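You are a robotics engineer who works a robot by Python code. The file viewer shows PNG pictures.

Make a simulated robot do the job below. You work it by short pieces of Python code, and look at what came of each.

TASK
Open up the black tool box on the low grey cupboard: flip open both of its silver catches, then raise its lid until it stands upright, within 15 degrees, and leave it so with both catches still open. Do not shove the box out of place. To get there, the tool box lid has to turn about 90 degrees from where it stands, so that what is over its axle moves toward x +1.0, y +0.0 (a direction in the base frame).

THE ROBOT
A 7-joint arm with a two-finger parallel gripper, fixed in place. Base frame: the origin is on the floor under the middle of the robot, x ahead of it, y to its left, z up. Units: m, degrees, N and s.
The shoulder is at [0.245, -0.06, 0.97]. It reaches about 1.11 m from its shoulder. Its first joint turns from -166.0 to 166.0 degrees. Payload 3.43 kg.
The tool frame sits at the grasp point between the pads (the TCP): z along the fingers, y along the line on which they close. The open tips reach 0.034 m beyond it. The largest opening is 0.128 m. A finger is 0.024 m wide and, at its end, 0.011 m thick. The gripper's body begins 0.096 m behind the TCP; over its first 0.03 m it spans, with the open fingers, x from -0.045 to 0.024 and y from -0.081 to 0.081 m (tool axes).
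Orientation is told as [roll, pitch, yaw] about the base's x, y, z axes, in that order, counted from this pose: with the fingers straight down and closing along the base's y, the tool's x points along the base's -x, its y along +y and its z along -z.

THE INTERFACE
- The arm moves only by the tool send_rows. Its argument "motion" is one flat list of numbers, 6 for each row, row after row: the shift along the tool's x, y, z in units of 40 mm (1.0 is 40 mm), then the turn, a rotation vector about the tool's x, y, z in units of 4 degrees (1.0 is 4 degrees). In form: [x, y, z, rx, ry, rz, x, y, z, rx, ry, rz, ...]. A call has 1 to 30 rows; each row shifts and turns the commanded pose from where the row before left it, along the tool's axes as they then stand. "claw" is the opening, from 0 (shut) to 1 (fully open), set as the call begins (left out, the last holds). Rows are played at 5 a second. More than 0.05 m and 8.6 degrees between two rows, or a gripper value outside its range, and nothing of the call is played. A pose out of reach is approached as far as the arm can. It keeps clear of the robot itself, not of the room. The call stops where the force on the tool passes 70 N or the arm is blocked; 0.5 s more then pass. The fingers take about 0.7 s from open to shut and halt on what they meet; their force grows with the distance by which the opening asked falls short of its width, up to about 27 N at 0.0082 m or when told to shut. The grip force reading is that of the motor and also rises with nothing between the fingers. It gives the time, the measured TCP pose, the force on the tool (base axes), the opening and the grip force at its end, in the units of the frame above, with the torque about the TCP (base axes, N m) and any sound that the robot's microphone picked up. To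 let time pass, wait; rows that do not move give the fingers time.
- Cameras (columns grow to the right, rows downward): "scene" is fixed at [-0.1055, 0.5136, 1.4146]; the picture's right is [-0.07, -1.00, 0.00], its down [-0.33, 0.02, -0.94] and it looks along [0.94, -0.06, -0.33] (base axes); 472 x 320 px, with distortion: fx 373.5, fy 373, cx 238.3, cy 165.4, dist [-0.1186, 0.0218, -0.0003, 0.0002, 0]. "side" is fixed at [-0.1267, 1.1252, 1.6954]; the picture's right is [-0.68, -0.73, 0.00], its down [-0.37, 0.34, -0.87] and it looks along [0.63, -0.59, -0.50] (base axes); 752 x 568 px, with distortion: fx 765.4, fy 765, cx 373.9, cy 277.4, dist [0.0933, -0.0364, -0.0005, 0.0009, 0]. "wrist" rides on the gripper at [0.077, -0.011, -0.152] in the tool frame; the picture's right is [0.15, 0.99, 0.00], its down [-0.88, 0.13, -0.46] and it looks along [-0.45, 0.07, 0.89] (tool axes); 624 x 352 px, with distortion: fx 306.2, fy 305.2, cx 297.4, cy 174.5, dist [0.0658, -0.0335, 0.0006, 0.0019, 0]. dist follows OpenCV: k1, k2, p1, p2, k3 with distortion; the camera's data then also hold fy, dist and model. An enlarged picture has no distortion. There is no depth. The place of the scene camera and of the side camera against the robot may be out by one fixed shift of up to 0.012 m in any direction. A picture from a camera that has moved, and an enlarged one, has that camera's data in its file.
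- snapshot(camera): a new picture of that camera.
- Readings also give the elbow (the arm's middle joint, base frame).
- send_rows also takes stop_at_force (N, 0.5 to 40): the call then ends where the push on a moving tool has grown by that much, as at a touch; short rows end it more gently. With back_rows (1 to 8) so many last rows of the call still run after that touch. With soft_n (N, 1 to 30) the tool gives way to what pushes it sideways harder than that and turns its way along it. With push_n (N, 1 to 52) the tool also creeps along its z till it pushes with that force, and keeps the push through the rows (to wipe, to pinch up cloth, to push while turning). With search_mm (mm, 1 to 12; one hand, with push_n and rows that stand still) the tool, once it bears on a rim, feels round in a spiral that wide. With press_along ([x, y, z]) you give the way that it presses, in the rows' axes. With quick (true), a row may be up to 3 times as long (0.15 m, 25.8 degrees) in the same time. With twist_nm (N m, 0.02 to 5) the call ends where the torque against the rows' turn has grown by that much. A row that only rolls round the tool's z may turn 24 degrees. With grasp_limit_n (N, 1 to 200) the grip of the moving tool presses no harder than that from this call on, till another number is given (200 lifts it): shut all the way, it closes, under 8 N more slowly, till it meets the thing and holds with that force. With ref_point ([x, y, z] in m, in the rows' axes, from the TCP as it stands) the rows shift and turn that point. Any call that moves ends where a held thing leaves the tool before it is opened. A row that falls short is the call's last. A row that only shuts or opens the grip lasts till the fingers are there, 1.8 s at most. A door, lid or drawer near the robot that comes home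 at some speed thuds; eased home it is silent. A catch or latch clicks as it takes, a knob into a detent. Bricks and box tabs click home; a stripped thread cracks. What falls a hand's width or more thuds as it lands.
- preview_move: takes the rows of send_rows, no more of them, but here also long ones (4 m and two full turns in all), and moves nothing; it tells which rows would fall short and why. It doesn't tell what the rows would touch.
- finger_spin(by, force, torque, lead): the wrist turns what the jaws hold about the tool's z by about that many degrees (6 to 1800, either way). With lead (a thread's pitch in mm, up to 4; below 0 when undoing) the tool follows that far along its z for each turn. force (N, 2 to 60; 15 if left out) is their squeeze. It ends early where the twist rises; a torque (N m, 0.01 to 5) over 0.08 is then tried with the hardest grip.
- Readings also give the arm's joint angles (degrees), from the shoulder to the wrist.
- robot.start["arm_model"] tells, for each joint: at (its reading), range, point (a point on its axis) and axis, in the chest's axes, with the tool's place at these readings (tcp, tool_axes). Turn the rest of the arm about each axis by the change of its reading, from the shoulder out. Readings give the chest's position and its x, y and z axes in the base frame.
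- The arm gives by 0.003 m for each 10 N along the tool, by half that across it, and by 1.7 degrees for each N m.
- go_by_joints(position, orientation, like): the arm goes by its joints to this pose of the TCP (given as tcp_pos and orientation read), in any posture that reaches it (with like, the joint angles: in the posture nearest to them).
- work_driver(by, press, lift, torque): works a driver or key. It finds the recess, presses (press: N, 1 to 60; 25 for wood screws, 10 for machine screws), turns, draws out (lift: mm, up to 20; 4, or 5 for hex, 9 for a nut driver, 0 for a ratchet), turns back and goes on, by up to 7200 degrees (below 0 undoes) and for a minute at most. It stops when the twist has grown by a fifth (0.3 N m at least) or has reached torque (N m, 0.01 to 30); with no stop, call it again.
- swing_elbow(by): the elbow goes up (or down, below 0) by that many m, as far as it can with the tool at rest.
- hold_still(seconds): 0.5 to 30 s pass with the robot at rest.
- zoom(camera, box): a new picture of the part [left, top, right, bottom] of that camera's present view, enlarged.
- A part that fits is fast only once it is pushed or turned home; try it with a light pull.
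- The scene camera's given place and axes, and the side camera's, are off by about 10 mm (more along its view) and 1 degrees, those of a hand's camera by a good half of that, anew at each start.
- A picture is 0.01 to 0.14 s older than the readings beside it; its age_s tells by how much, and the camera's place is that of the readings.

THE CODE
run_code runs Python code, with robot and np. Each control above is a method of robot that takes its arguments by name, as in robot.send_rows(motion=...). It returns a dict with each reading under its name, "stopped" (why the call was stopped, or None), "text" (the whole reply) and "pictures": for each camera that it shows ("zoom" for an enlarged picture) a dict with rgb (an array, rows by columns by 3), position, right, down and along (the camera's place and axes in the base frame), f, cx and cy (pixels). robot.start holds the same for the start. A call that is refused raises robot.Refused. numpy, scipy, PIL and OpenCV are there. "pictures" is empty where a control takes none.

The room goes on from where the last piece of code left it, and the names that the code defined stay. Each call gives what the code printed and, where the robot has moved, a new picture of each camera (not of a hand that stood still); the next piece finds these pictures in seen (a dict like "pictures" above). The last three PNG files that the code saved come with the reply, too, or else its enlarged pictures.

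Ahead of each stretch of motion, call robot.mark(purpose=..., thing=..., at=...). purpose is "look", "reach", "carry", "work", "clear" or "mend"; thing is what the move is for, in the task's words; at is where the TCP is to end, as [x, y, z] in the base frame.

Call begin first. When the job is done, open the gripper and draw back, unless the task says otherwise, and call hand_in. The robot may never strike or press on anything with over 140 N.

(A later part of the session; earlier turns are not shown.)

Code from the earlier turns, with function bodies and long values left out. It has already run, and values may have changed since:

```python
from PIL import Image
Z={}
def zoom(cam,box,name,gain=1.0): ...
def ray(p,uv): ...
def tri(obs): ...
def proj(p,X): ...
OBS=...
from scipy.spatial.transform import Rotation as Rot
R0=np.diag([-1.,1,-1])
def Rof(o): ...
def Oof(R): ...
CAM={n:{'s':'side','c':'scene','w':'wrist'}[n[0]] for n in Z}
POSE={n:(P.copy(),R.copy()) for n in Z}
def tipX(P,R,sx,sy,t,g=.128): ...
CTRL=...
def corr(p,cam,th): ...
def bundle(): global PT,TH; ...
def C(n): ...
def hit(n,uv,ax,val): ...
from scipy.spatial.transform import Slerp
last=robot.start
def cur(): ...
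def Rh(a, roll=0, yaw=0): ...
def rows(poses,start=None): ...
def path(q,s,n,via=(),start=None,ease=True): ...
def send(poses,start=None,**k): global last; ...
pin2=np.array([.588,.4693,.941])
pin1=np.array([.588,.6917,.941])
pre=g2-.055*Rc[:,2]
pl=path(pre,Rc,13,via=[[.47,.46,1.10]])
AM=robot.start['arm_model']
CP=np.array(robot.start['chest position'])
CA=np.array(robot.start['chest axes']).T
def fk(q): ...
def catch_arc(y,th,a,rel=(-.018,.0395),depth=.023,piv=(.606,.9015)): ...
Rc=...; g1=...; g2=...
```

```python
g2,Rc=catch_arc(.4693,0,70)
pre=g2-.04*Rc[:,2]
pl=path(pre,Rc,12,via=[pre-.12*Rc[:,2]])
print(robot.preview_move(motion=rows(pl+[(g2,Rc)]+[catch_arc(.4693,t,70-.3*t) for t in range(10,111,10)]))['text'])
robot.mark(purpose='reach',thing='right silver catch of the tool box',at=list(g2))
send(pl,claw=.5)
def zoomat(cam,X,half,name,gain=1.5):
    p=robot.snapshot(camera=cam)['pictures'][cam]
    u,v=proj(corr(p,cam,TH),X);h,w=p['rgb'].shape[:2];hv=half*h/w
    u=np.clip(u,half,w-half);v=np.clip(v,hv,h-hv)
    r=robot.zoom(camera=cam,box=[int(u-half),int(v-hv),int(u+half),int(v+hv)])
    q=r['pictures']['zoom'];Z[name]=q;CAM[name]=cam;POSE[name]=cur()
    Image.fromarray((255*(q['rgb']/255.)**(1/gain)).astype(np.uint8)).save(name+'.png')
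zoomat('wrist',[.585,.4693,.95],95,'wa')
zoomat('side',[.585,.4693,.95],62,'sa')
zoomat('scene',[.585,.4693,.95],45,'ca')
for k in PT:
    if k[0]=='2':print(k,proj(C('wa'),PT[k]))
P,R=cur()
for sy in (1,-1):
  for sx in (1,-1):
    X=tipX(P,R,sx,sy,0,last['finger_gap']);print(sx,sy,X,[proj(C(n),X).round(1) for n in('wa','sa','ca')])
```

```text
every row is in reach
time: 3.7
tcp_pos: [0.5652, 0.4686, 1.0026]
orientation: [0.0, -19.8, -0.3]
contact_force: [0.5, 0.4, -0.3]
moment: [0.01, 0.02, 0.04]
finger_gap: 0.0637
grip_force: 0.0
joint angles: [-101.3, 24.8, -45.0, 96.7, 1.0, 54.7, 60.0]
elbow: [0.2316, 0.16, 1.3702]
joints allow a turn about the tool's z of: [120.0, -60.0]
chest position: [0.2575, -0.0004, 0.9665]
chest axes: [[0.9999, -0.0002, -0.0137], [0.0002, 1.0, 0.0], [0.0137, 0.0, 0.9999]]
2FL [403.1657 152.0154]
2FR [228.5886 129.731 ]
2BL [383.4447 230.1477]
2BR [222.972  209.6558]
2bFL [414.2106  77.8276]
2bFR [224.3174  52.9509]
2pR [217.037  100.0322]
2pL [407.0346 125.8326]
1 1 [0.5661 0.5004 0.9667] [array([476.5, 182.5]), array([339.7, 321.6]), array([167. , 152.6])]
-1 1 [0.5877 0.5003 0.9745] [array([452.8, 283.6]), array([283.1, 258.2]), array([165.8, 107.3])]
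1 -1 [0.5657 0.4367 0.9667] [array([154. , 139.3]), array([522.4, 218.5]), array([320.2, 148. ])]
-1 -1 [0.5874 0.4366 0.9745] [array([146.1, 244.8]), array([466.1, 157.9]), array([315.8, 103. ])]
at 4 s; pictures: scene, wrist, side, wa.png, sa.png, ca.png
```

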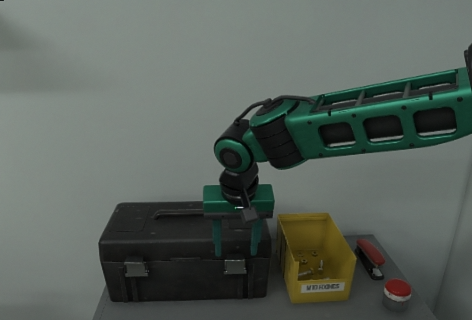

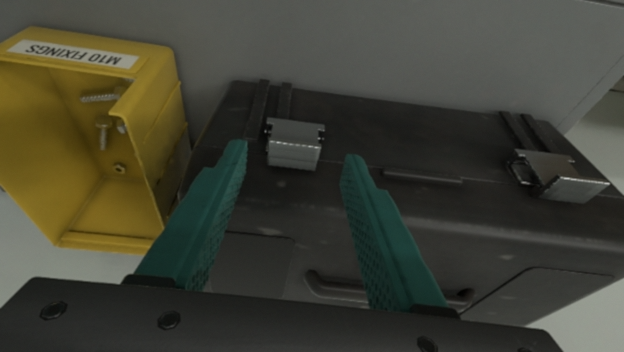

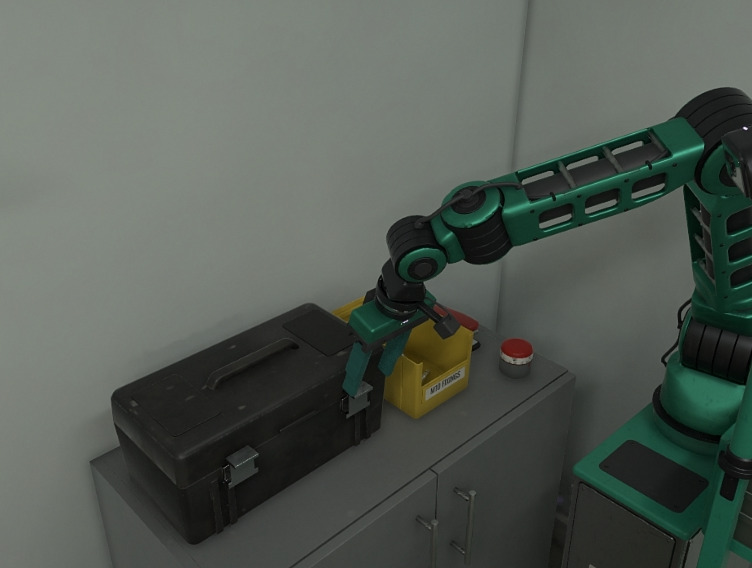

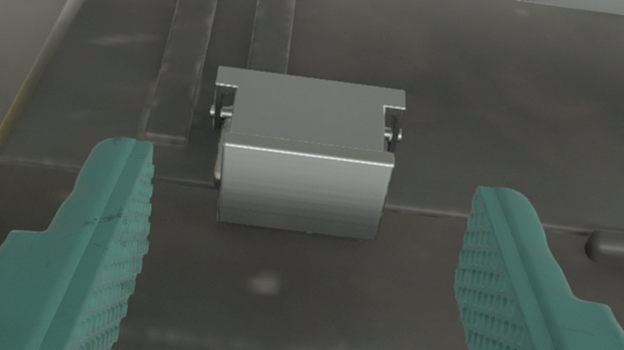

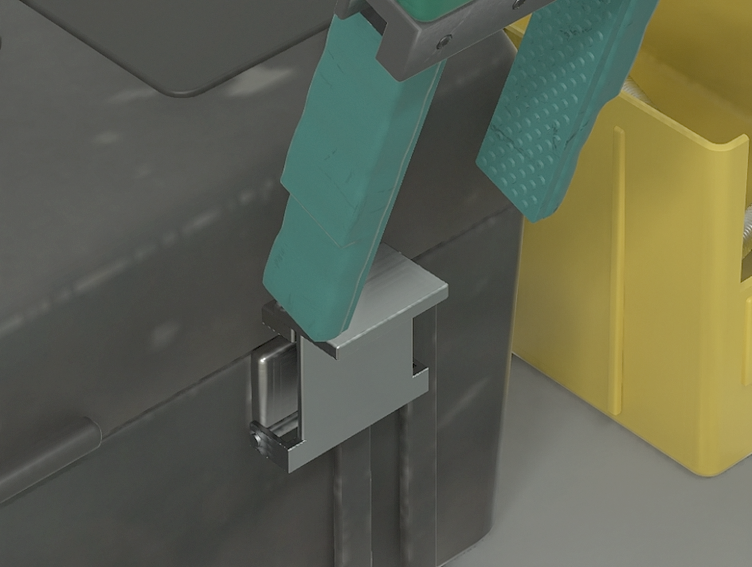

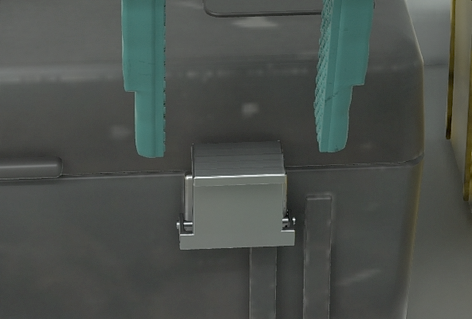

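```python
g=last['finger_gap']
CTRL+=[('sa',tipX(P,R,1,1,0,g),(347,328)),('sa',tipX(P,R,1,-1,0,g),(530,222)),('sa',tipX(P,R,-1,-1,0,g),(475,163)),
('ca',tipX(P,R,1,1,0,g),(165,157)),('ca',tipX(P,R,1,-1,0,g),(319,152)),
('wa',tipX(P,R,1,1,0,g),(477,186)),('wa',tipX(P,R,1,-1,0,g),(153,142)),('wa',tipX(P,R,-1,1,0,g),(454,285))]
for k,uv in {'2FL':(394,165),'2FR':(225,143),'2BL':(376,238),'2BR':(220,219),'2bFL':(405,90),'2bFR':(218,66),'2pR':(212,110),'2pL':(401,135),'lipR':(586,246)}.items(): OBS[k]['wa']=uv
Z['wA']=seen['wrist'];CAM['wA']='wrist'
zoomat('wrist',[.59,.69,.92],62,'wb')
zoomat('wrist',[.605,.58,.93],62,'wc')
bundle()
```

```text
cost 44.63696147936122 248
[[-0.0006 -0.0066  0.0018 -0.0176  0.0061 -0.0049]
 [ 0.0109 -0.0006 -0.0037  0.0131  0.0031  0.0053]
 [ 0.0029 -0.011  -0.0003 -0.0072 -0.0089  0.0065]]
1FL [0.5859 0.7108 0.9424] [1.1932 0.6581 0.9034]
1FR [0.5857 0.6714 0.9422] [1.1158 0.6047 0.8967]
1BL [0.6109 0.7111 0.9422] [1.2301 0.6437 0.9013]
1BR [0.611  0.6722 0.942 ] [1.1548 0.5942 0.8961]
1bFL [0.5995 0.7168 0.8958] [1.4074 0.7341 1.0505]
1bFR [0.5999 0.6662 0.8957] [1.1495 0.6027 1.0064]
1pR [0.6129 0.6659 0.8991] [1.3893 0.8125 1.4541]
2FL [0.5854 0.4876 0.9423] [0.878  0.383  0.8752]
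2FR [0.5855 0.4487 0.9421] [0.8957 0.4055 0.8861]
2BL [0.6106 0.4877 0.942 ] [0.9466 0.3918 0.8688]
2BR [0.6106 0.4488 0.9419] [0.9667 0.4147 0.8785]
2bFL [0.5993 0.4935 0.8958] [0.9536 0.4156 1.0004]
2bFR [0.5994 0.4428 0.8958] [0.9824 0.4526 1.0145]
2pR [0.612  0.4421 0.8996] [1.256  0.4575 1.4033]
2pL [0.6115 0.4944 0.9004] [1.159  0.4336 1.1828]
lipR [0.6156 0.5444 0.93  ] [0.9707 0.4493 0.9141]
lipL [0.6165 0.6144 0.929 ] [1.5724 0.6798 1.3341]
padR_FR [0.6582 0.4009 0.9798] [1.4074 0.8462 1.0801]
padR_FL [0.6558 0.4792 0.98  ] [1.3581 0.7994 1.0679]
padR_BL [0.7824 0.4799 0.9803] [1.7212 0.9974 1.0935]
padR_BR [0.7856 0.4008 0.9801] [1.7966 1.0436 1.1038]
padL_FR [0.6583 0.6793 0.9798] [1.9091 1.0227 1.0941]
padL_FL [0.6578 0.7587 0.9799] [2.0071 1.041  1.0927]
padL_BL [0.7856 0.7577 0.98  ] [2.3422 1.1796 1.1115]
padL_BR [0.7854 0.6804 0.9799] [2.264  1.1817 1.1117]
rib2b [0.6168 0.4305 0.8053] [1.2715 0.6503 1.4524]
rib1b [0.6177 0.7048 0.8053] [1.3701 0.8032 1.4528]
hR [0.7207 0.4976 0.9783] [1.8298 0.8894 1.6129]
hL [0.723  0.6608 0.9757] [2.8278 1.1794 2.0797]
at 4 s; pictures: wb.png, wc.png
```

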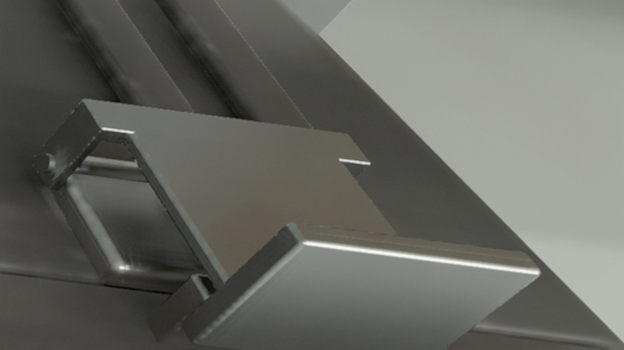

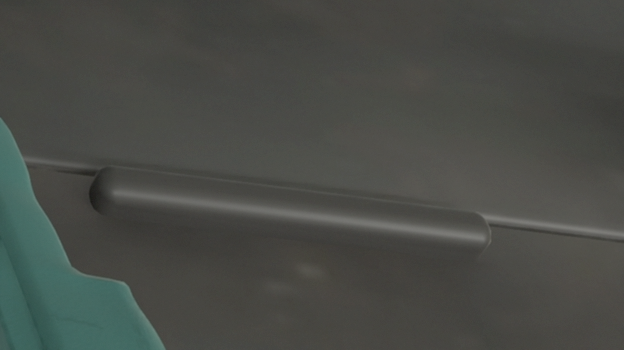

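```python
PIV=(.612,.900);REL=(-.020,.040)
def arc(y,t): return catch_arc(y,t,70-.3*t,rel=REL,piv=PIV)
g2,Rc=arc(.4682,0)
robot.mark(purpose='reach',thing='right silver catch of the tool box',at=list(g2))
send(path(g2,Rc,4))
last=robot.send_rows(motion=[0]*6,claw=0,grasp_limit_n=14);print(last['text'])
zoomat('side',[.585,.4693,.93],62,'sa2')
zoomat('wrist',[.59,.4693,.93],95,'wa2')
```

```text
time: 5.5
tcp_pos: [0.5846, 0.4674, 0.9621]
orientation: [0.1, -20.2, 0.2]
contact_force: [-0.6, -0.4, 0.5]
moment: [-0.04, -0.02, -0.03]
finger_gap: 0.0637
grip_force: 0.0
joint angles: [-97.7, 27.5, -43.1, 98.9, -0.7, 49.2, 60.1]
elbow: [0.2405, 0.1781, 1.3594]
joints allow a turn about the tool's z of: [120.0, -40.0]
chest position: [0.2576, -0.0004, 0.9664]
chest axes: [[0.9999, -0.0002, -0.0137], [0.0002, 1.0, -0.0001], [0.0137, 0.0001, 0.9999]]
time: 7.1
tcp_pos: [0.5842, 0.4676, 0.9622]
orientation: [0.1, -20.2, 0.2]
contact_force: [0.3, 2.4, -0.1]
mean force: [-0.07, 0.67, 0.02]
moment: [-0.03, 0.03, -0.03]
finger_gap: 0.0398
grip_force: 13.3
joint angles: [-97.6, 27.5, -43.0, 98.9, -0.7, 49.2, 60.1]
elbow: [0.2433, 0.1813, 1.3602]
joints allow a turn about the tool's z of: [120.0, -40.0]
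chest position: [0.2575, -0.0003, 0.9665]
chest axes: [[0.9999, -0.0002, -0.0137], [0.0002, 1.0, -0.0001], [0.0137, 0.0001, 0.9999]]
at 7 s; pictures: scene, wrist, side, sa2.png, wa2.png
```

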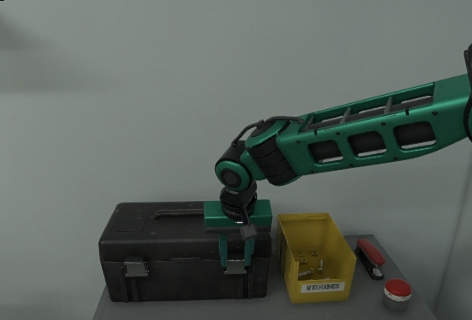

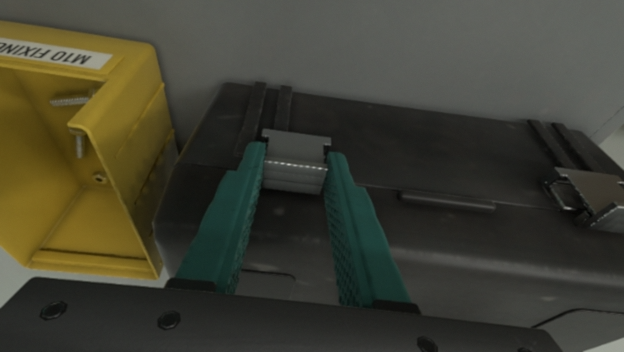

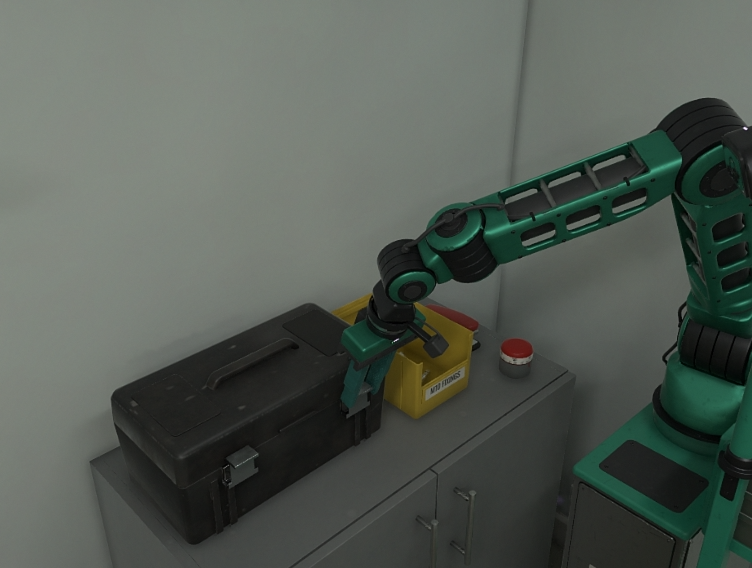

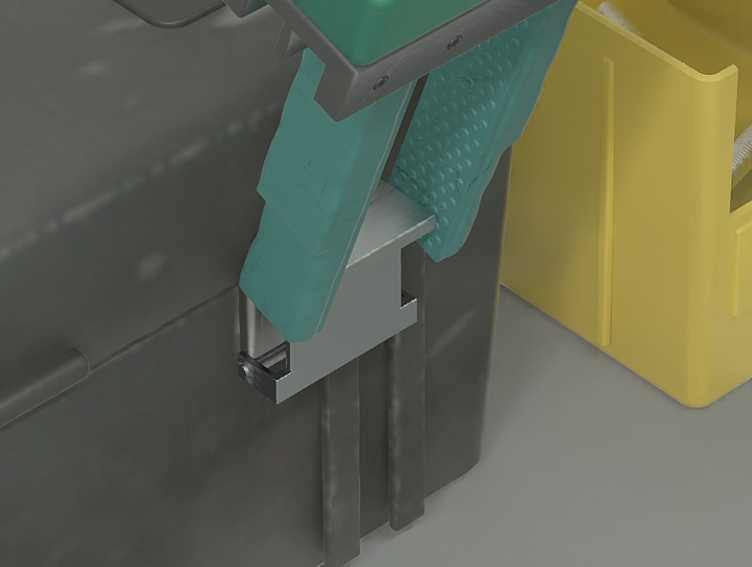

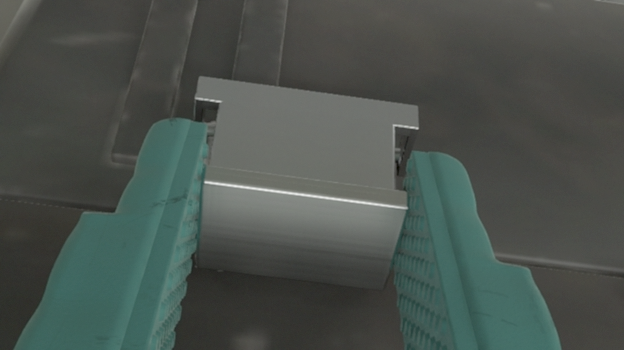

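```python
pl=[arc(.4682,t) for t in (5,12,20,30,40,50,60,70,80)]
robot.mark(purpose='work',thing='right silver catch of the tool box',at=list(pl[-1][0]))
send(pl,stop_at_force=12)
zoomat('side',[.585,.4693,.90],62,'sa3')
zoomat('wrist',[.59,.4693,.90],95,'wa3')
```

```text
time: 11.3
tcp_pos: [0.5525, 0.4689, 0.9056]
orientation: [0.1, -44.4, 0.0]
contact_force: [-1.0, 0.1, 8.7]
moment: [-0.02, -0.02, 0.0]
finger_gap: 0.0398
grip_force: 13.7
joint angles: [-94.7, 30.2, -14.6, 110.1, 42.4, 26.0, 58.2]
elbow: [0.2339, 0.2046, 1.3472]
joints allow a turn about the tool's z of: [120.0, 0.0]
chest position: [0.2573, -0.0005, 0.9665]
chest axes: [[0.9999, -0.0001, -0.0134], [0.0001, 1.0, 0.0], [0.0134, 0.0, 0.9999]]
at 11 s; pictures: scene, wrist, side, sa3.png, wa3.png
```

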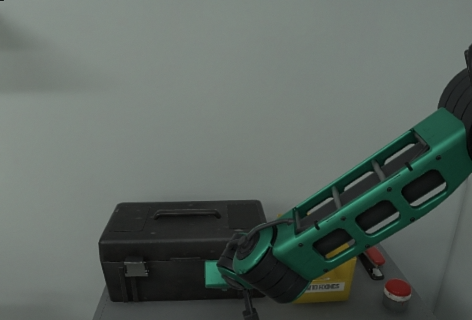

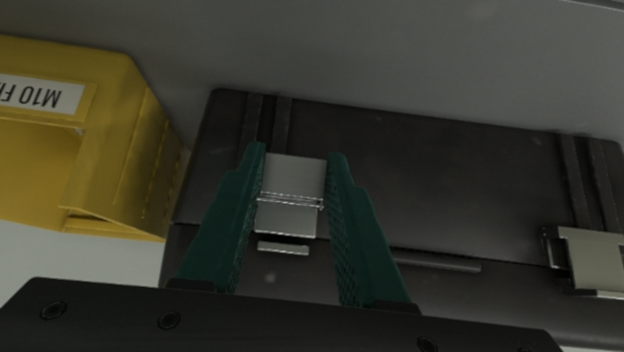

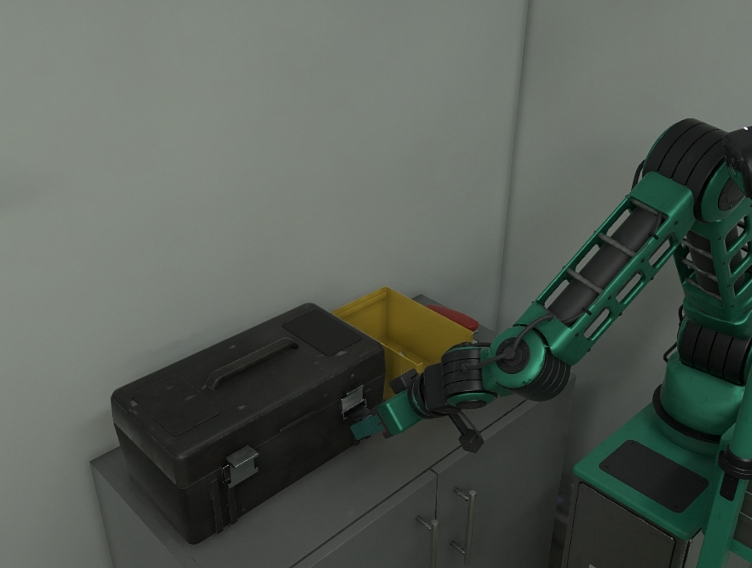

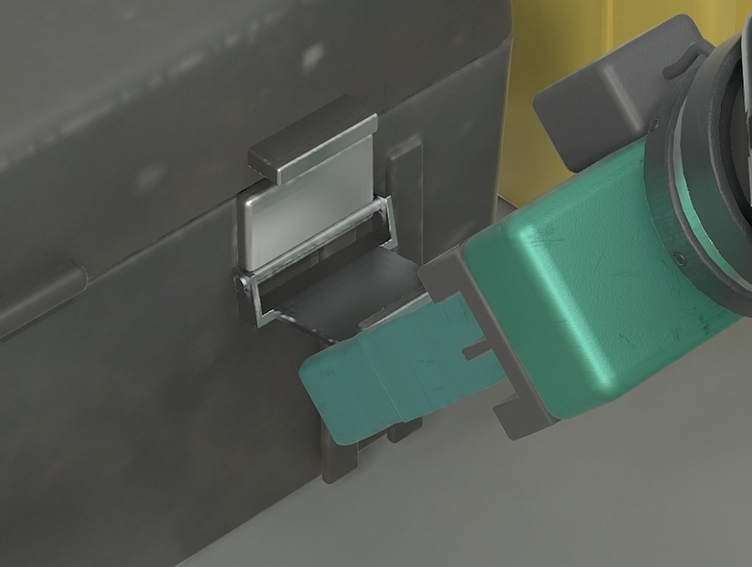

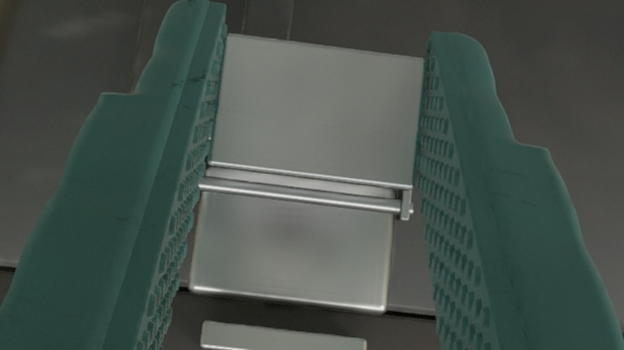

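```python
def cang(n,uv,y,k):
    X=hit(n,uv,1,y);d=X[[0,2]]-PIV;e=PT[k][[0,2]]-PIV
    return X,round(np.degrees(np.arctan2(-d[0],d[1])-np.arctan2(-e[0],e[1])),1),np.linalg.norm(d).round(4),np.linalg.norm(e).round(4)
def cpt(k,t):
    o=np.array([PIV[0],0,PIV[1]]);return o+Rot.from_euler('y',-t,degrees=True).apply(PT[k]-o)
for t in (60,65,70,75,80):
    print(t,[proj(C('wa3'),cpt(k,t)).round() for k in ('2FL','2FR','2BL','2BR')],proj(C('sa3'),cpt('2bFL',t)).round())
print(proj(C('wa3'),PT['2pL']),proj(C('sa3'),PT['2pL']))
```

```text
60 [array([425., 143.]), array([215., 118.]), array([405., 270.]), array([201., 247.])] [253. 325.]
65 [array([426., 121.]), array([218.,  96.]), array([408., 252.]), array([204., 228.])] [250. 323.]
70 [array([427., 101.]), array([221.,  76.]), array([410., 233.]), array([206., 209.])] [247. 321.]
75 [array([427.,  82.]), array([224.,  57.]), array([412., 213.]), array([208., 189.])] [244. 319.]
80 [array([427.,  64.]), array([227.,  40.]), array([414., 194.]), array([211., 170.])] [241. 317.]
[413.4953 213.1179] [243.5073 282.7567]
at 11 s; pictures: none, as the robot has not moved
```

```python
pl=[arc(.4682,t) for t in (83,86,90,95,100)]
print(robot.preview_move(motion=rows(pl))['text'])
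robot.mark(purpose='work',thing='right silver catch of the tool box',at=list(pl[-1][0]))
send(pl,start=arc(.4682,80),stop_at_force=4)
zoomat('side',[.585,.4693,.90],62,'sa3')
zoomat('wrist',[.59,.4693,.90],95,'wa3')
for t in (80,85,90,95,100):
    print(t,[proj(C('wa3'),cpt(k,t)).round() for k in ('2FL','2FR','2BL','2BR')],proj(C('sa3'),cpt('2bFL',t)).round())
print(proj(C('wa3'),PT['2pL']),proj(C('sa3'),PT['2pL']))
```

```text
every row is in reach
time: 12.3
tcp_pos: [0.5522, 0.4677, 0.9043]
orientation: [0.0, -45.3, 0.2]
contact_force: [0.6, 0.0, -0.7]
moment: [0.05, 0.08, 0.13]
finger_gap: 0.0398
grip_force: 13.8
joint angles: [-93.4, 30.4, -12.2, 110.3, 44.6, 25.0, 58.1]
elbow: [0.2371, 0.2039, 1.3422]
joints allow a turn about the tool's z of: [110.0, 0.0]
chest position: [0.2576, -0.0004, 0.9665]
chest axes: [[0.9999, -0.0001, -0.0137], [0.0001, 1.0, -0.0001], [0.0137, 0.0001, 0.9999]]
stopped in row 3: the force on the tool changed by as much as was asked; the commanded pose now lies on the row's line, as far along as the tool got
80 [array([429.,  67.]), array([228.,  42.]), array([415., 197.]), array([212., 172.])] [241. 317.]
85 [array([428.,  51.]), array([231.,  26.]), array([417., 178.]), array([215., 153.])] [239. 314.]
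90 [array([428.,  36.]), array([233.,  12.]), array([418., 159.]), array([217., 135.])] [236. 311.]
95 [array([427.,  24.]), array([236.,   0.]), array([419., 141.]), array([220., 117.])] [233. 308.]
100 [array([425.,  14.]), array([238., -10.]), array([420., 124.]), array([222., 100.])] [230. 305.]
[414.5077 211.1525] [243.5073 282.7567]
at 12 s; pictures: scene, wrist, side, sa3.png, wa3.png
```

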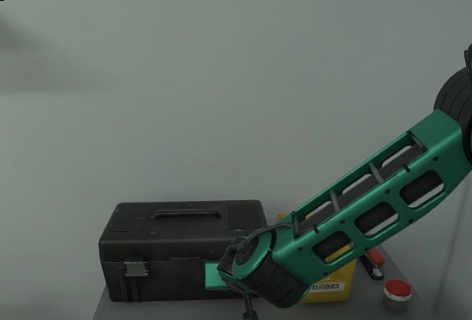

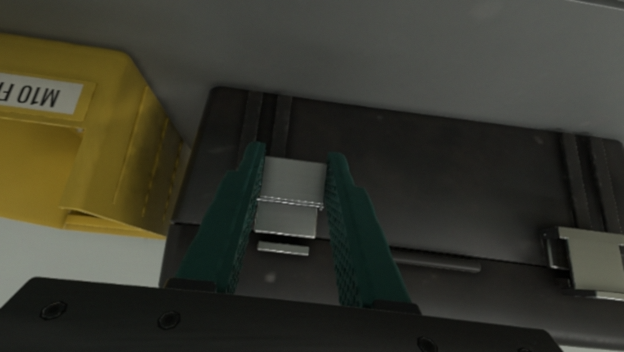

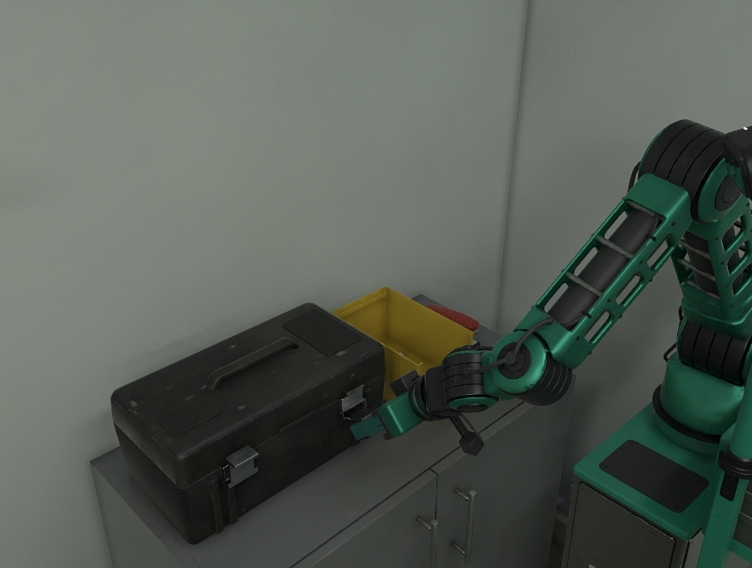

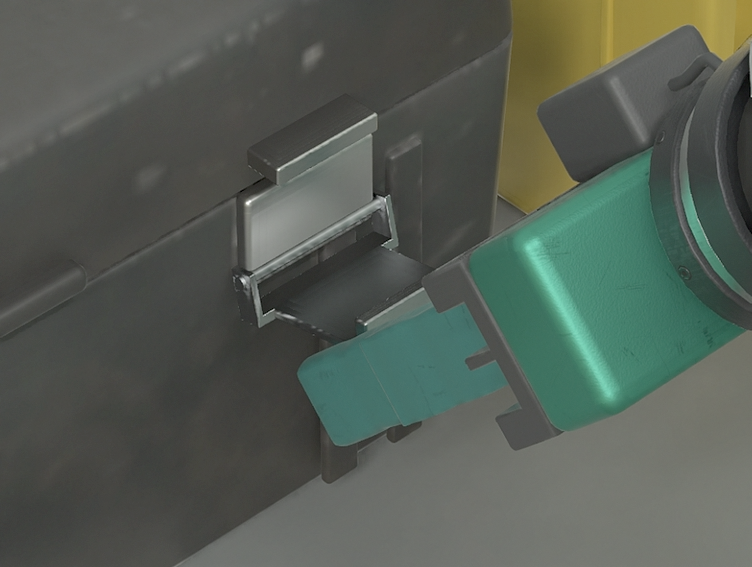

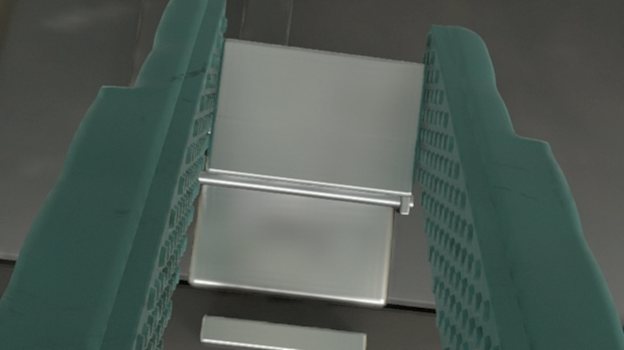

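```python
from scipy.interpolate import CubicSpline, PchipInterpolator
def spline(keys,start=None):
    # keys: list of (row index, pos, R)
    p,r=start or cur();T=[0]+[k[0] for k in keys]
    f=PchipInterpolator(T,np.array([p]+[k[1] for k in keys]));sl=Slerp(T,Rot.from_matrix([r]+[k[2] for k in keys]))
    return [(f(t),sl(t).as_matrix()) for t in range(1,T[-1]+1)]
P,R=cur();g1,Rc=arc(.6911,0)
pl=spline([(2,P+[-.020,0,.028],Rh(48)),(3,P+[-.024,.012,.050],Rh(52)),(9,g1+[-.022,-.014,.046],Rh(68)),(10,g1-.032*Rc[:,2],Rc),(13,g1,Rc)])
for p,r in pl: print(p,p+.034*r[:,2])
print(robot.preview_move(motion=rows(pl+[arc(.6911,t) for t in range(10,81,10)]))['text'])
robot.mark(purpose='clear',thing='right silver catch of the tool box',at=list(P))
last=robot.send_rows(motion=[0]*6,claw=.5);print(last['text'])
robot.mark(purpose='reach',thing='left silver catch of the tool box',at=list(g1))
send(pl);print(g1)
zoomat('side',[.59,.6911,.93],62,'sa4')
zoomat('wrist',[.59,.6911,.93],95,'wa4')
print([proj(C('wa4'),PT[k]).round() for k in ('1FL','1FR','1BL','1BR')])
```

```text
[0.5401 0.4677 0.9161] [0.5635 0.4677 0.8915]
[0.5322 0.4677 0.9323] [0.555  0.4677 0.907 ]
[0.5282 0.4797 0.9543] [0.5491 0.4797 0.9275]
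[0.5296 0.5028 0.968 ] [0.5493 0.5028 0.9403]
[0.5334 0.537  0.9806] [0.5517 0.537  0.952 ]
[0.5391 0.5768 0.9915] [0.5561 0.5768 0.9621]
[0.5461 0.617  1.    ] [0.5617 0.617  0.9698]
[0.554  0.6522 1.0056] [0.5682 0.6522 0.9747]
[0.5621 0.6771 1.0076] [0.5749 0.6771 0.9761]
[0.5732 0.6911 0.9917] [0.5848 0.6911 0.9597]
[0.5787 0.6911 0.9794] [0.5903 0.6911 0.9475]
[0.5826 0.6911 0.9691] [0.5943 0.6911 0.9371]
[0.5841 0.6911 0.9616] [0.5958 0.6911 0.9297]
every row is in reach
time: 13.1
tcp_pos: [0.551, 0.4679, 0.9039]
orientation: [0.0, -45.7, 0.2]
contact_force: [-0.5, 0.1, -0.2]
mean force: [0.43, 0.11, -0.65]
moment: [0.01, 0.0, 0.02]
finger_gap: 0.0638
grip_force: 0.1
joint angles: [-93.8, 30.5, -12.2, 110.4, 45.0, 24.8, 58.3]
elbow: [0.2357, 0.2078, 1.3415]
joints allow a turn about the tool's z of: [110.0, 0.0]
chest position: [0.2575, -0.0004, 0.9665]
chest axes: [[0.9999, -0.0001, -0.0136], [0.0001, 1.0, 0.0], [0.0136, 0.0, 0.9999]]
time: 16.1
tcp_pos: [0.5856, 0.6919, 0.9618]
orientation: [-0.2, -20.3, -0.2]
contact_force: [-0.5, -0.4, -1.2]
moment: [-0.02, 0.01, 0.0]
finger_gap: 0.0638
grip_force: 0.0
joint angles: [-80.9, 56.1, -15.7, 40.5, 32.4, 76.3, 40.9]
elbow: [0.3199, 0.3356, 1.1907]
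joints allow a turn about the tool's z of: [150.0, -290.0]
chest position: [0.2575, -0.0004, 0.9665]
chest axes: [[0.9999, -0.0001, -0.0137], [0.0001, 1.0, -0.0001], [0.0137, 0.0001, 0.9999]]
[0.5841 0.6911 0.9616]
[array([419., 221.]), array([209., 194.]), array([397., 304.]), array([208., 280.])]
at 16 s; pictures: scene, wrist, side, sa4.png, wa4.png
```

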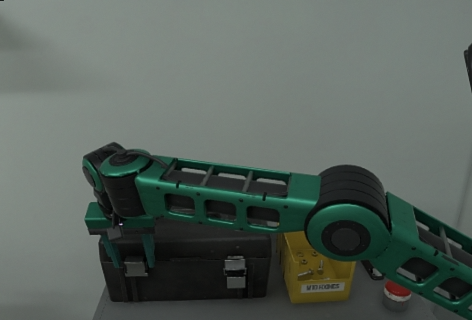

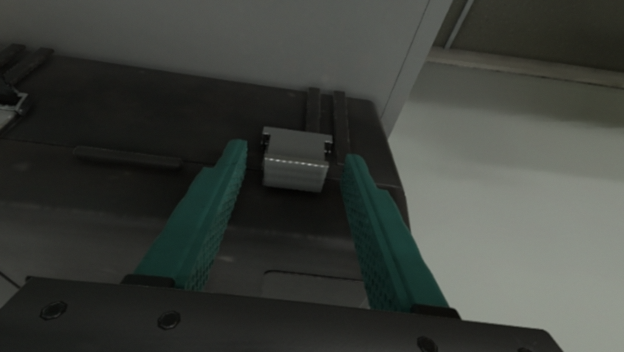

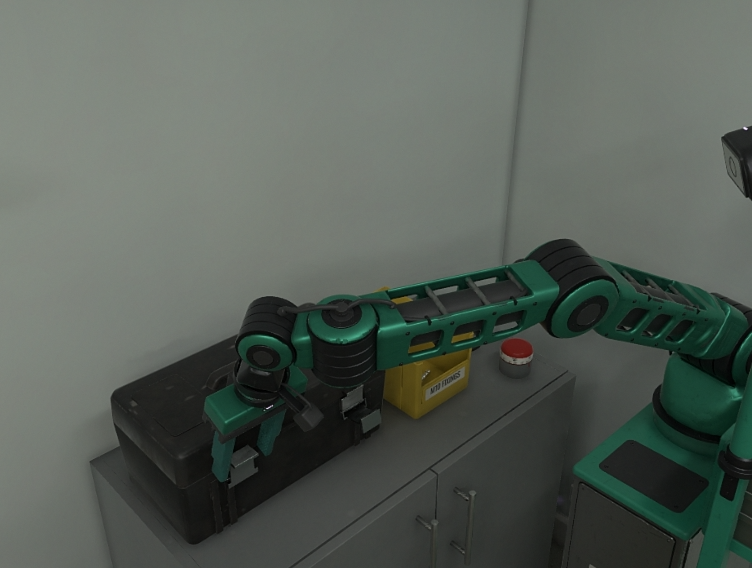

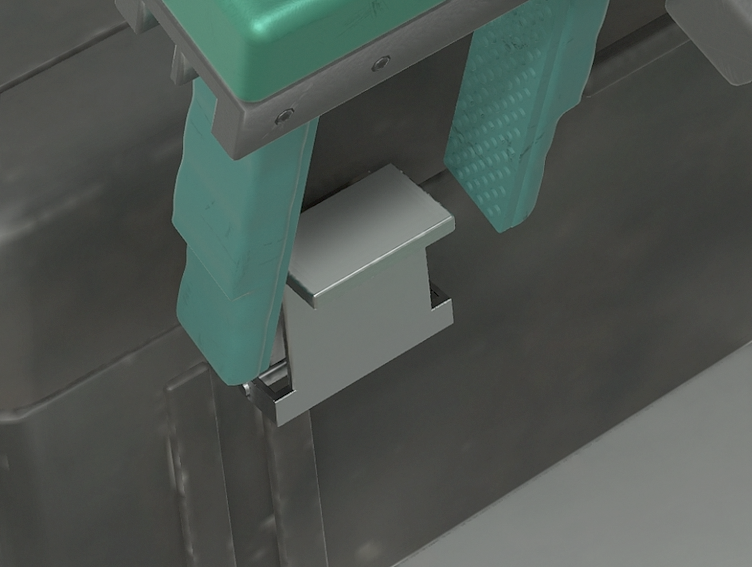

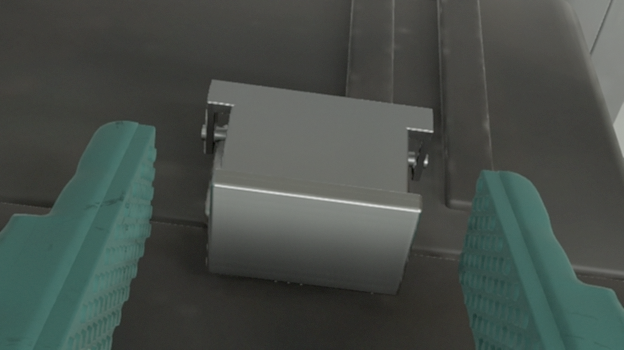

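```python
pl=[arc(.6911,t) for t in (5,12,20,30,40,50,60,68,74,78)]
robot.mark(purpose='work',thing='left silver catch of the tool box',at=list(pl[-1][0]))
last=robot.send_rows(motion=[0]*6,claw=0,grasp_limit_n=14);print(last['text'])
if abs(last['finger_gap']-.0398)<.003:
    send(pl,start=arc(.6911,0),stop_at_force=12)
zoomat('side',[.585,.6911,.90],62,'sa5')
zoomat('wrist',[.59,.6911,.90],95,'wa5')
for t in (70,75,80,85):
    print(t,[proj(C('wa5'),cpt(k,t)).round() for k in ('1FL','1FR','1BL','1BR')])
print(proj(C('wa5'),PT['1pR']))
```

```text
time: 17.6
tcp_pos: [0.5856, 0.692, 0.9621]
orientation: [-0.1, -20.1, -0.1]
contact_force: [-0.3, 3.0, 2.1]
mean force: [-0.1, 0.52, 0.26]
moment: [0.02, -0.01, 0.1]
finger_gap: 0.0397
grip_force: 13.3
joint angles: [-80.7, 55.9, -15.2, 40.6, 32.3, 76.2, 40.9]
elbow: [0.3177, 0.3335, 1.1926]
joints allow a turn about the tool's z of: [150.0, -290.0]
chest position: [0.2575, -0.0003, 0.9665]
chest axes: [[0.9999, -0.0001, -0.0136], [0.0001, 1.0, -0.0001], [0.0136, 0.0001, 0.9999]]
time: 20.9
tcp_pos: [0.5544, 0.6903, 0.908]
orientation: [0.0, -43.7, -0.2]
contact_force: [-1.8, 0.0, 1.5]
moment: [0.04, -0.11, 0.16]
finger_gap: 0.04
grip_force: 13.7
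joint angles: [-94.8, 57.1, -21.4, 58.8, 45.2, 51.1, 44.3]
elbow: [0.2262, 0.3422, 1.1868]
joints allow a turn about the tool's z of: [160.0, -310.0]
chest position: [0.2575, -0.0004, 0.9665]
chest axes: [[0.9999, 0.0, -0.0136], [0.0, 1.0, 0.0], [0.0136, 0.0, 0.9999]]
70 [array([435., 102.]), array([225.,  75.]), array([420., 235.]), array([213., 211.])]
75 [array([436.,  83.]), array([228.,  56.]), array([422., 215.]), array([215., 191.])]
80 [array([436.,  65.]), array([231.,  39.]), array([424., 196.]), array([218., 172.])]
85 [array([436.,  50.]), array([234.,  23.]), array([426., 176.]), array([220., 152.])]
[198.399  184.8742]
at 21 s; pictures: scene, wrist, side, sa5.png, wa5.png
```

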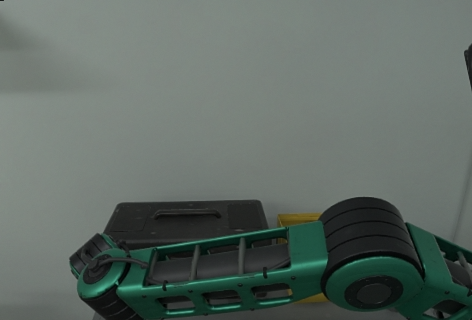

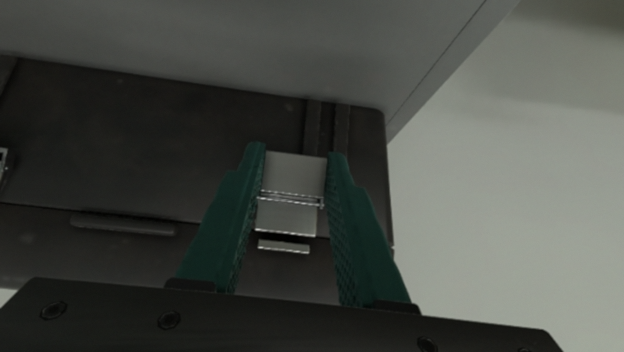

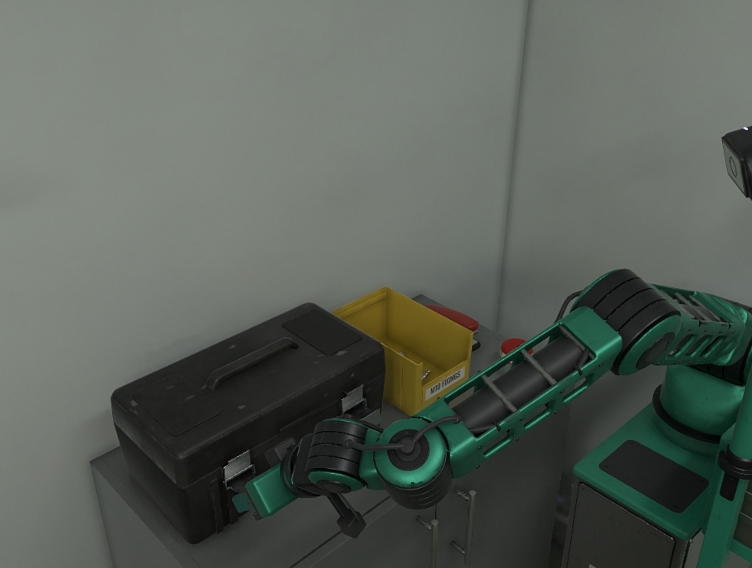

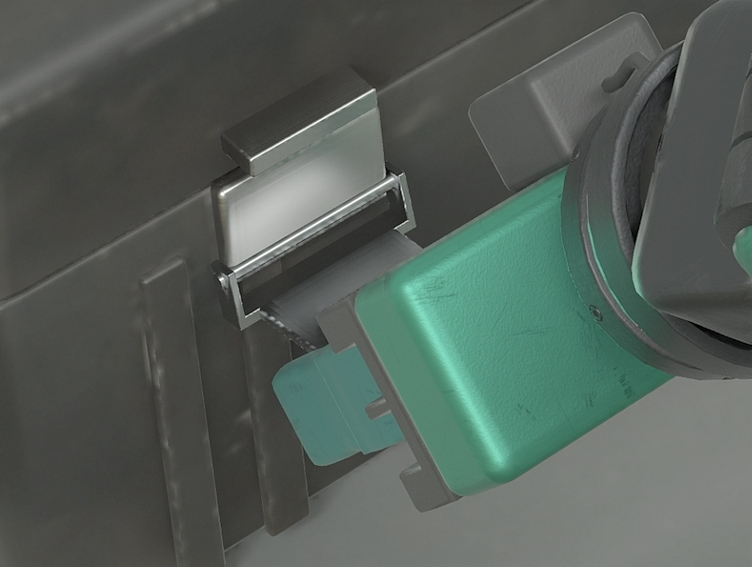

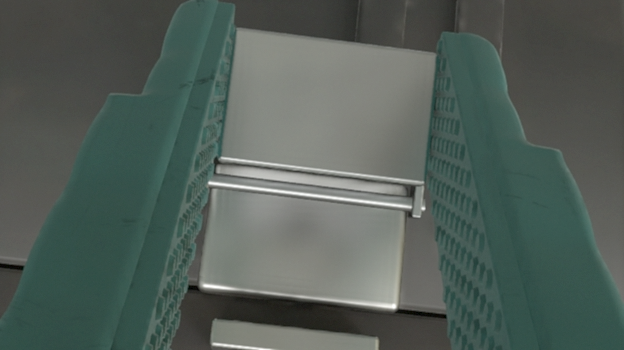

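```python
zoomat('wrist',[.612,.58,.93],70,'wl',2.0)
for k,uv in {'1FL':(421,209),'1FR':(212,182),'1BL':(397,294),'1BR':(210,270),'1bFL':(432,108),'1bFR':(211,80),'1pR':(203,131)}.items(): OBS[k]['wa4']=uv
bundle()
def plane_line(n,uv):
    o,d=ray(C(n),uv);nn=np.array([d[2],-d[0]]);nn/=np.linalg.norm(nn);return nn,nn@o[[0,2]]
L=[plane_line(*a) for a in [('sl',(0,462)),('sl',(700,63)),('cl',(0,168)),('cl',(470,152)),('wa',(430,212)),('wa',(185,183)),('wc',(60,168)),('wa3',(400,310)),('wa5',(420,310)),('wa4',(180,223)),('wa2',(560,260))]]
A=np.array([l[0] for l in L]);b=np.array([l[1] for l in L]);s=np.linalg.lstsq(A,b,rcond=None)[0];print('seam',s,(A@s-b)*1000)
print('lip',hit('sl',(148,358),1,.6130),hit('sl',(148,387),1,.6130))
print('cup back',hit('sb',(177,279),2,.802),'wall floor',hit('w1',(460,40),2,0))
print('top back',hit('ch',(240,97),2,.976),hit('sh',(230,105),2,.976),hit('w0',(250,310),2,.976))
```

```text
cost 53.657301558590696 262
[[ 0.002  -0.0039  0.0003 -0.0141  0.0014 -0.0108]
 [ 0.0182  0.0041 -0.0034  0.0168 -0.0035  0.0006]
 [ 0.0031 -0.0112 -0.0014 -0.0089 -0.0097 -0.0032]]
1FL [0.5834 0.7108 0.9416] [0.815  0.388  0.7624]
1FR [0.5838 0.6716 0.9414] [0.7861 0.3679 0.7421]
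1BL [0.6085 0.711  0.9418] [0.8628 0.3929 0.7502]
1BR [0.6091 0.6724 0.9415] [0.8329 0.3775 0.7324]
1bFL [0.5973 0.7164 0.8953] [0.93   0.4155 0.9053]
1bFR [0.5981 0.6659 0.8953] [0.8389 0.3927 0.8333]
1pR [0.6104 0.6652 0.8993] [0.9302 0.413  0.9412]
2FL [0.5854 0.4875 0.9419] [0.7951 0.3797 0.7608]
2FR [0.586  0.4484 0.9417] [0.8172 0.3938 0.7764]
2BL [0.6107 0.4877 0.9418] [0.8419 0.3898 0.7607]
2BR [0.6111 0.4488 0.9417] [0.865  0.4045 0.7737]
2bFL [0.5993 0.4932 0.8955] [0.8704 0.4052 0.8632]
2bFR [0.6    0.4424 0.8954] [0.8973 0.4287 0.8809]
2pR [0.6122 0.4418 0.8998] [1.2048 0.4384 1.3369]
2pL [0.6116 0.4942 0.9001] [1.0946 0.4298 1.0917]
lipR [0.6149 0.5445 0.9298] [0.8617 0.422  0.838 ]
lipL [0.6153 0.6145 0.9286] [1.4551 0.627  1.2602]
padR_FR [0.659  0.4013 0.9798] [1.3333 0.824  1.0347]
padR_FL [0.6557 0.4798 0.98  ] [1.2914 0.7807 1.0213]
padR_BL [0.7827 0.4814 0.9803] [1.6002 0.8896 1.0493]
padR_BR [0.7869 0.4021 0.9801] [1.6568 0.9372 1.0602]
padL_FR [0.6559 0.68   0.9797] [1.7131 0.9389 1.048 ]
padL_FL [0.6545 0.7593 0.9798] [1.6944 0.9046 1.046 ]
padL_BL [0.7826 0.7592 0.9799] [2.0368 1.0222 1.0667]
padL_BR [0.7833 0.6819 0.9799] [2.0557 1.0599 1.0673]
rib2b [0.6177 0.4298 0.8049] [1.1748 0.6201 1.3239]
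rib1b [0.6158 0.7043 0.8048] [1.1369 0.6959 1.3174]
hR [0.7204 0.4986 0.9785] [1.7501 0.8307 1.5813]
hL [0.7212 0.6618 0.9754] [2.7191 1.1037 2.0502]
seam [0.618 0.922] [-0.4281  0.7423  0.1511  0.8732  0.2092  1.2261  0.376   0.8228 -0.8893 -0.1731 -2.8909]
lip [0.6108 0.613  0.9329] [0.6114 0.613  0.9265]
cup back [0.8953 0.8017 0.802 ] wall floor [0.888  1.3453 0.    ]
top back [0.8171 0.585  0.976 ] [0.8175 0.5583 0.976 ] [0.8162 0.5602 0.976 ]
at 21 s; pictures: wl.png
```

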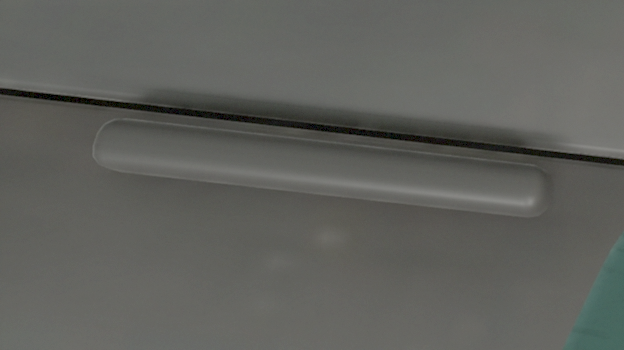

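```python
P,R=cur();Rl=Rh(0,90)
prel=np.array([.595-.034,.579,.929])
Ra=Rh(40);sl=Slerp([0,1],Rot.from_matrix([Ra,Rl]))
pl=spline([(2,P+[-.028,0,.020],Ra),(7,np.array([.518,.645,.938]),sl(5/12).as_matrix()),(11,np.array([.535,.592,.932]),sl(9/12).as_matrix()),(14,prel,Rl)])
for p,r in pl: print(p,p+.034*r[:,2],p+r@[.077,-.011,-.152])
H=np.array([.824,.579,.923])
def lidpose(t,up,c,g=.018):
    # c: lower pad's tip corner in the lid frame (x,z rel. hinge)
    Rr=Rh(-up,90);X=H+Rot.from_euler('y',t,degrees=True).apply([c[0],0,c[1]])
    return X-.034*Rr[:,2]+g/2*Rr[:,1],Rr
fut=[lidpose(t,min(t*.4,20),(-.208,.002)) for t in range(0,61,15)]+[lidpose(t,min(20,88-t),(-.200,.02)) for t in (65,75,90)]
r=robot.preview_move(motion=rows(pl+fut));print(r['text'])
if 'every row' in r['text']:
    robot.mark(purpose='clear',thing='left silver catch of the tool box',at=list(P))
    last=robot.send_rows(motion=[0]*6,claw=.42)
    robot.mark(purpose='reach',thing='tool box lid',at=list(prel))
    send(pl);print(prel)
    zoomat('side',[.605,.579,.93],62,'sl2',1.8)
    zoomat('wrist',[.605,.579,.93],95,'wl2',1.8)
```

```text
[0.5369 0.6903 0.9202] [0.5617 0.6903 0.8969] [0.3733 0.6796 0.9679]
[0.5264 0.6903 0.928 ] [0.5524 0.6903 0.9061] [0.3605 0.6793 0.9667]
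[0.5234 0.6873 0.9314] [0.5504 0.6888 0.9108] [0.3554 0.6796 0.9613]
[0.521  0.6796 0.9342] [0.5491 0.6822 0.9151] [0.3517 0.6763 0.9557]
[0.5193 0.6687 0.9362] [0.5484 0.6724 0.9189] [0.3492 0.6711 0.95  ]
[0.5183 0.6566 0.9375] [0.5483 0.661  0.9221] [0.3479 0.6654 0.9442]
[0.518 0.645 0.938] [0.5488 0.6498 0.9245] [0.348  0.6611 0.9385]
[0.5196 0.6318 0.9373] [0.5512 0.6368 0.9258] [0.3506 0.6559 0.9326]
[0.5236 0.6163 0.9356] [0.5559 0.6211 0.9262] [0.3562 0.6489 0.9268]
[0.5291 0.6018 0.9336] [0.562  0.6062 0.9262] [0.3639 0.6433 0.9218]
[0.535 0.592 0.932] [0.5684 0.5956 0.9266] [0.3725 0.6425 0.9185]
[0.542  0.5859 0.9309] [0.5757 0.5886 0.9274] [0.3826 0.6455 0.9169]
[0.5509 0.5812 0.9299] [0.5848 0.5826 0.9282] [0.395  0.6497 0.9168]
[0.561 0.579 0.929] [0.595 0.579 0.929] [0.409 0.656 0.918]
every row is in reach
time: 25.1
tcp_pos: [0.5614, 0.5773, 0.9286]
orientation: [89.8, 0.1, -90.0]
contact_force: [-0.6, 0.2, -0.2]
moment: [0.03, -0.02, -0.03]
finger_gap: 0.0536
grip_force: 0.1
joint angles: [-106.6, 62.0, -24.4, 87.9, 74.6, 14.8, 148.8]
elbow: [0.1414, 0.3478, 1.1514]
joints allow a turn about the tool's z of: [20.0, -10.0]
chest position: [0.2575, -0.0003, 0.9665]
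chest axes: [[0.9999, 0.0, -0.0136], [0.0, 1.0, -0.0001], [0.0136, 0.0001, 0.9999]]
[0.561 0.579 0.929]
at 25 s; pictures: scene, wrist, side, sl2.png, wl2.png
```

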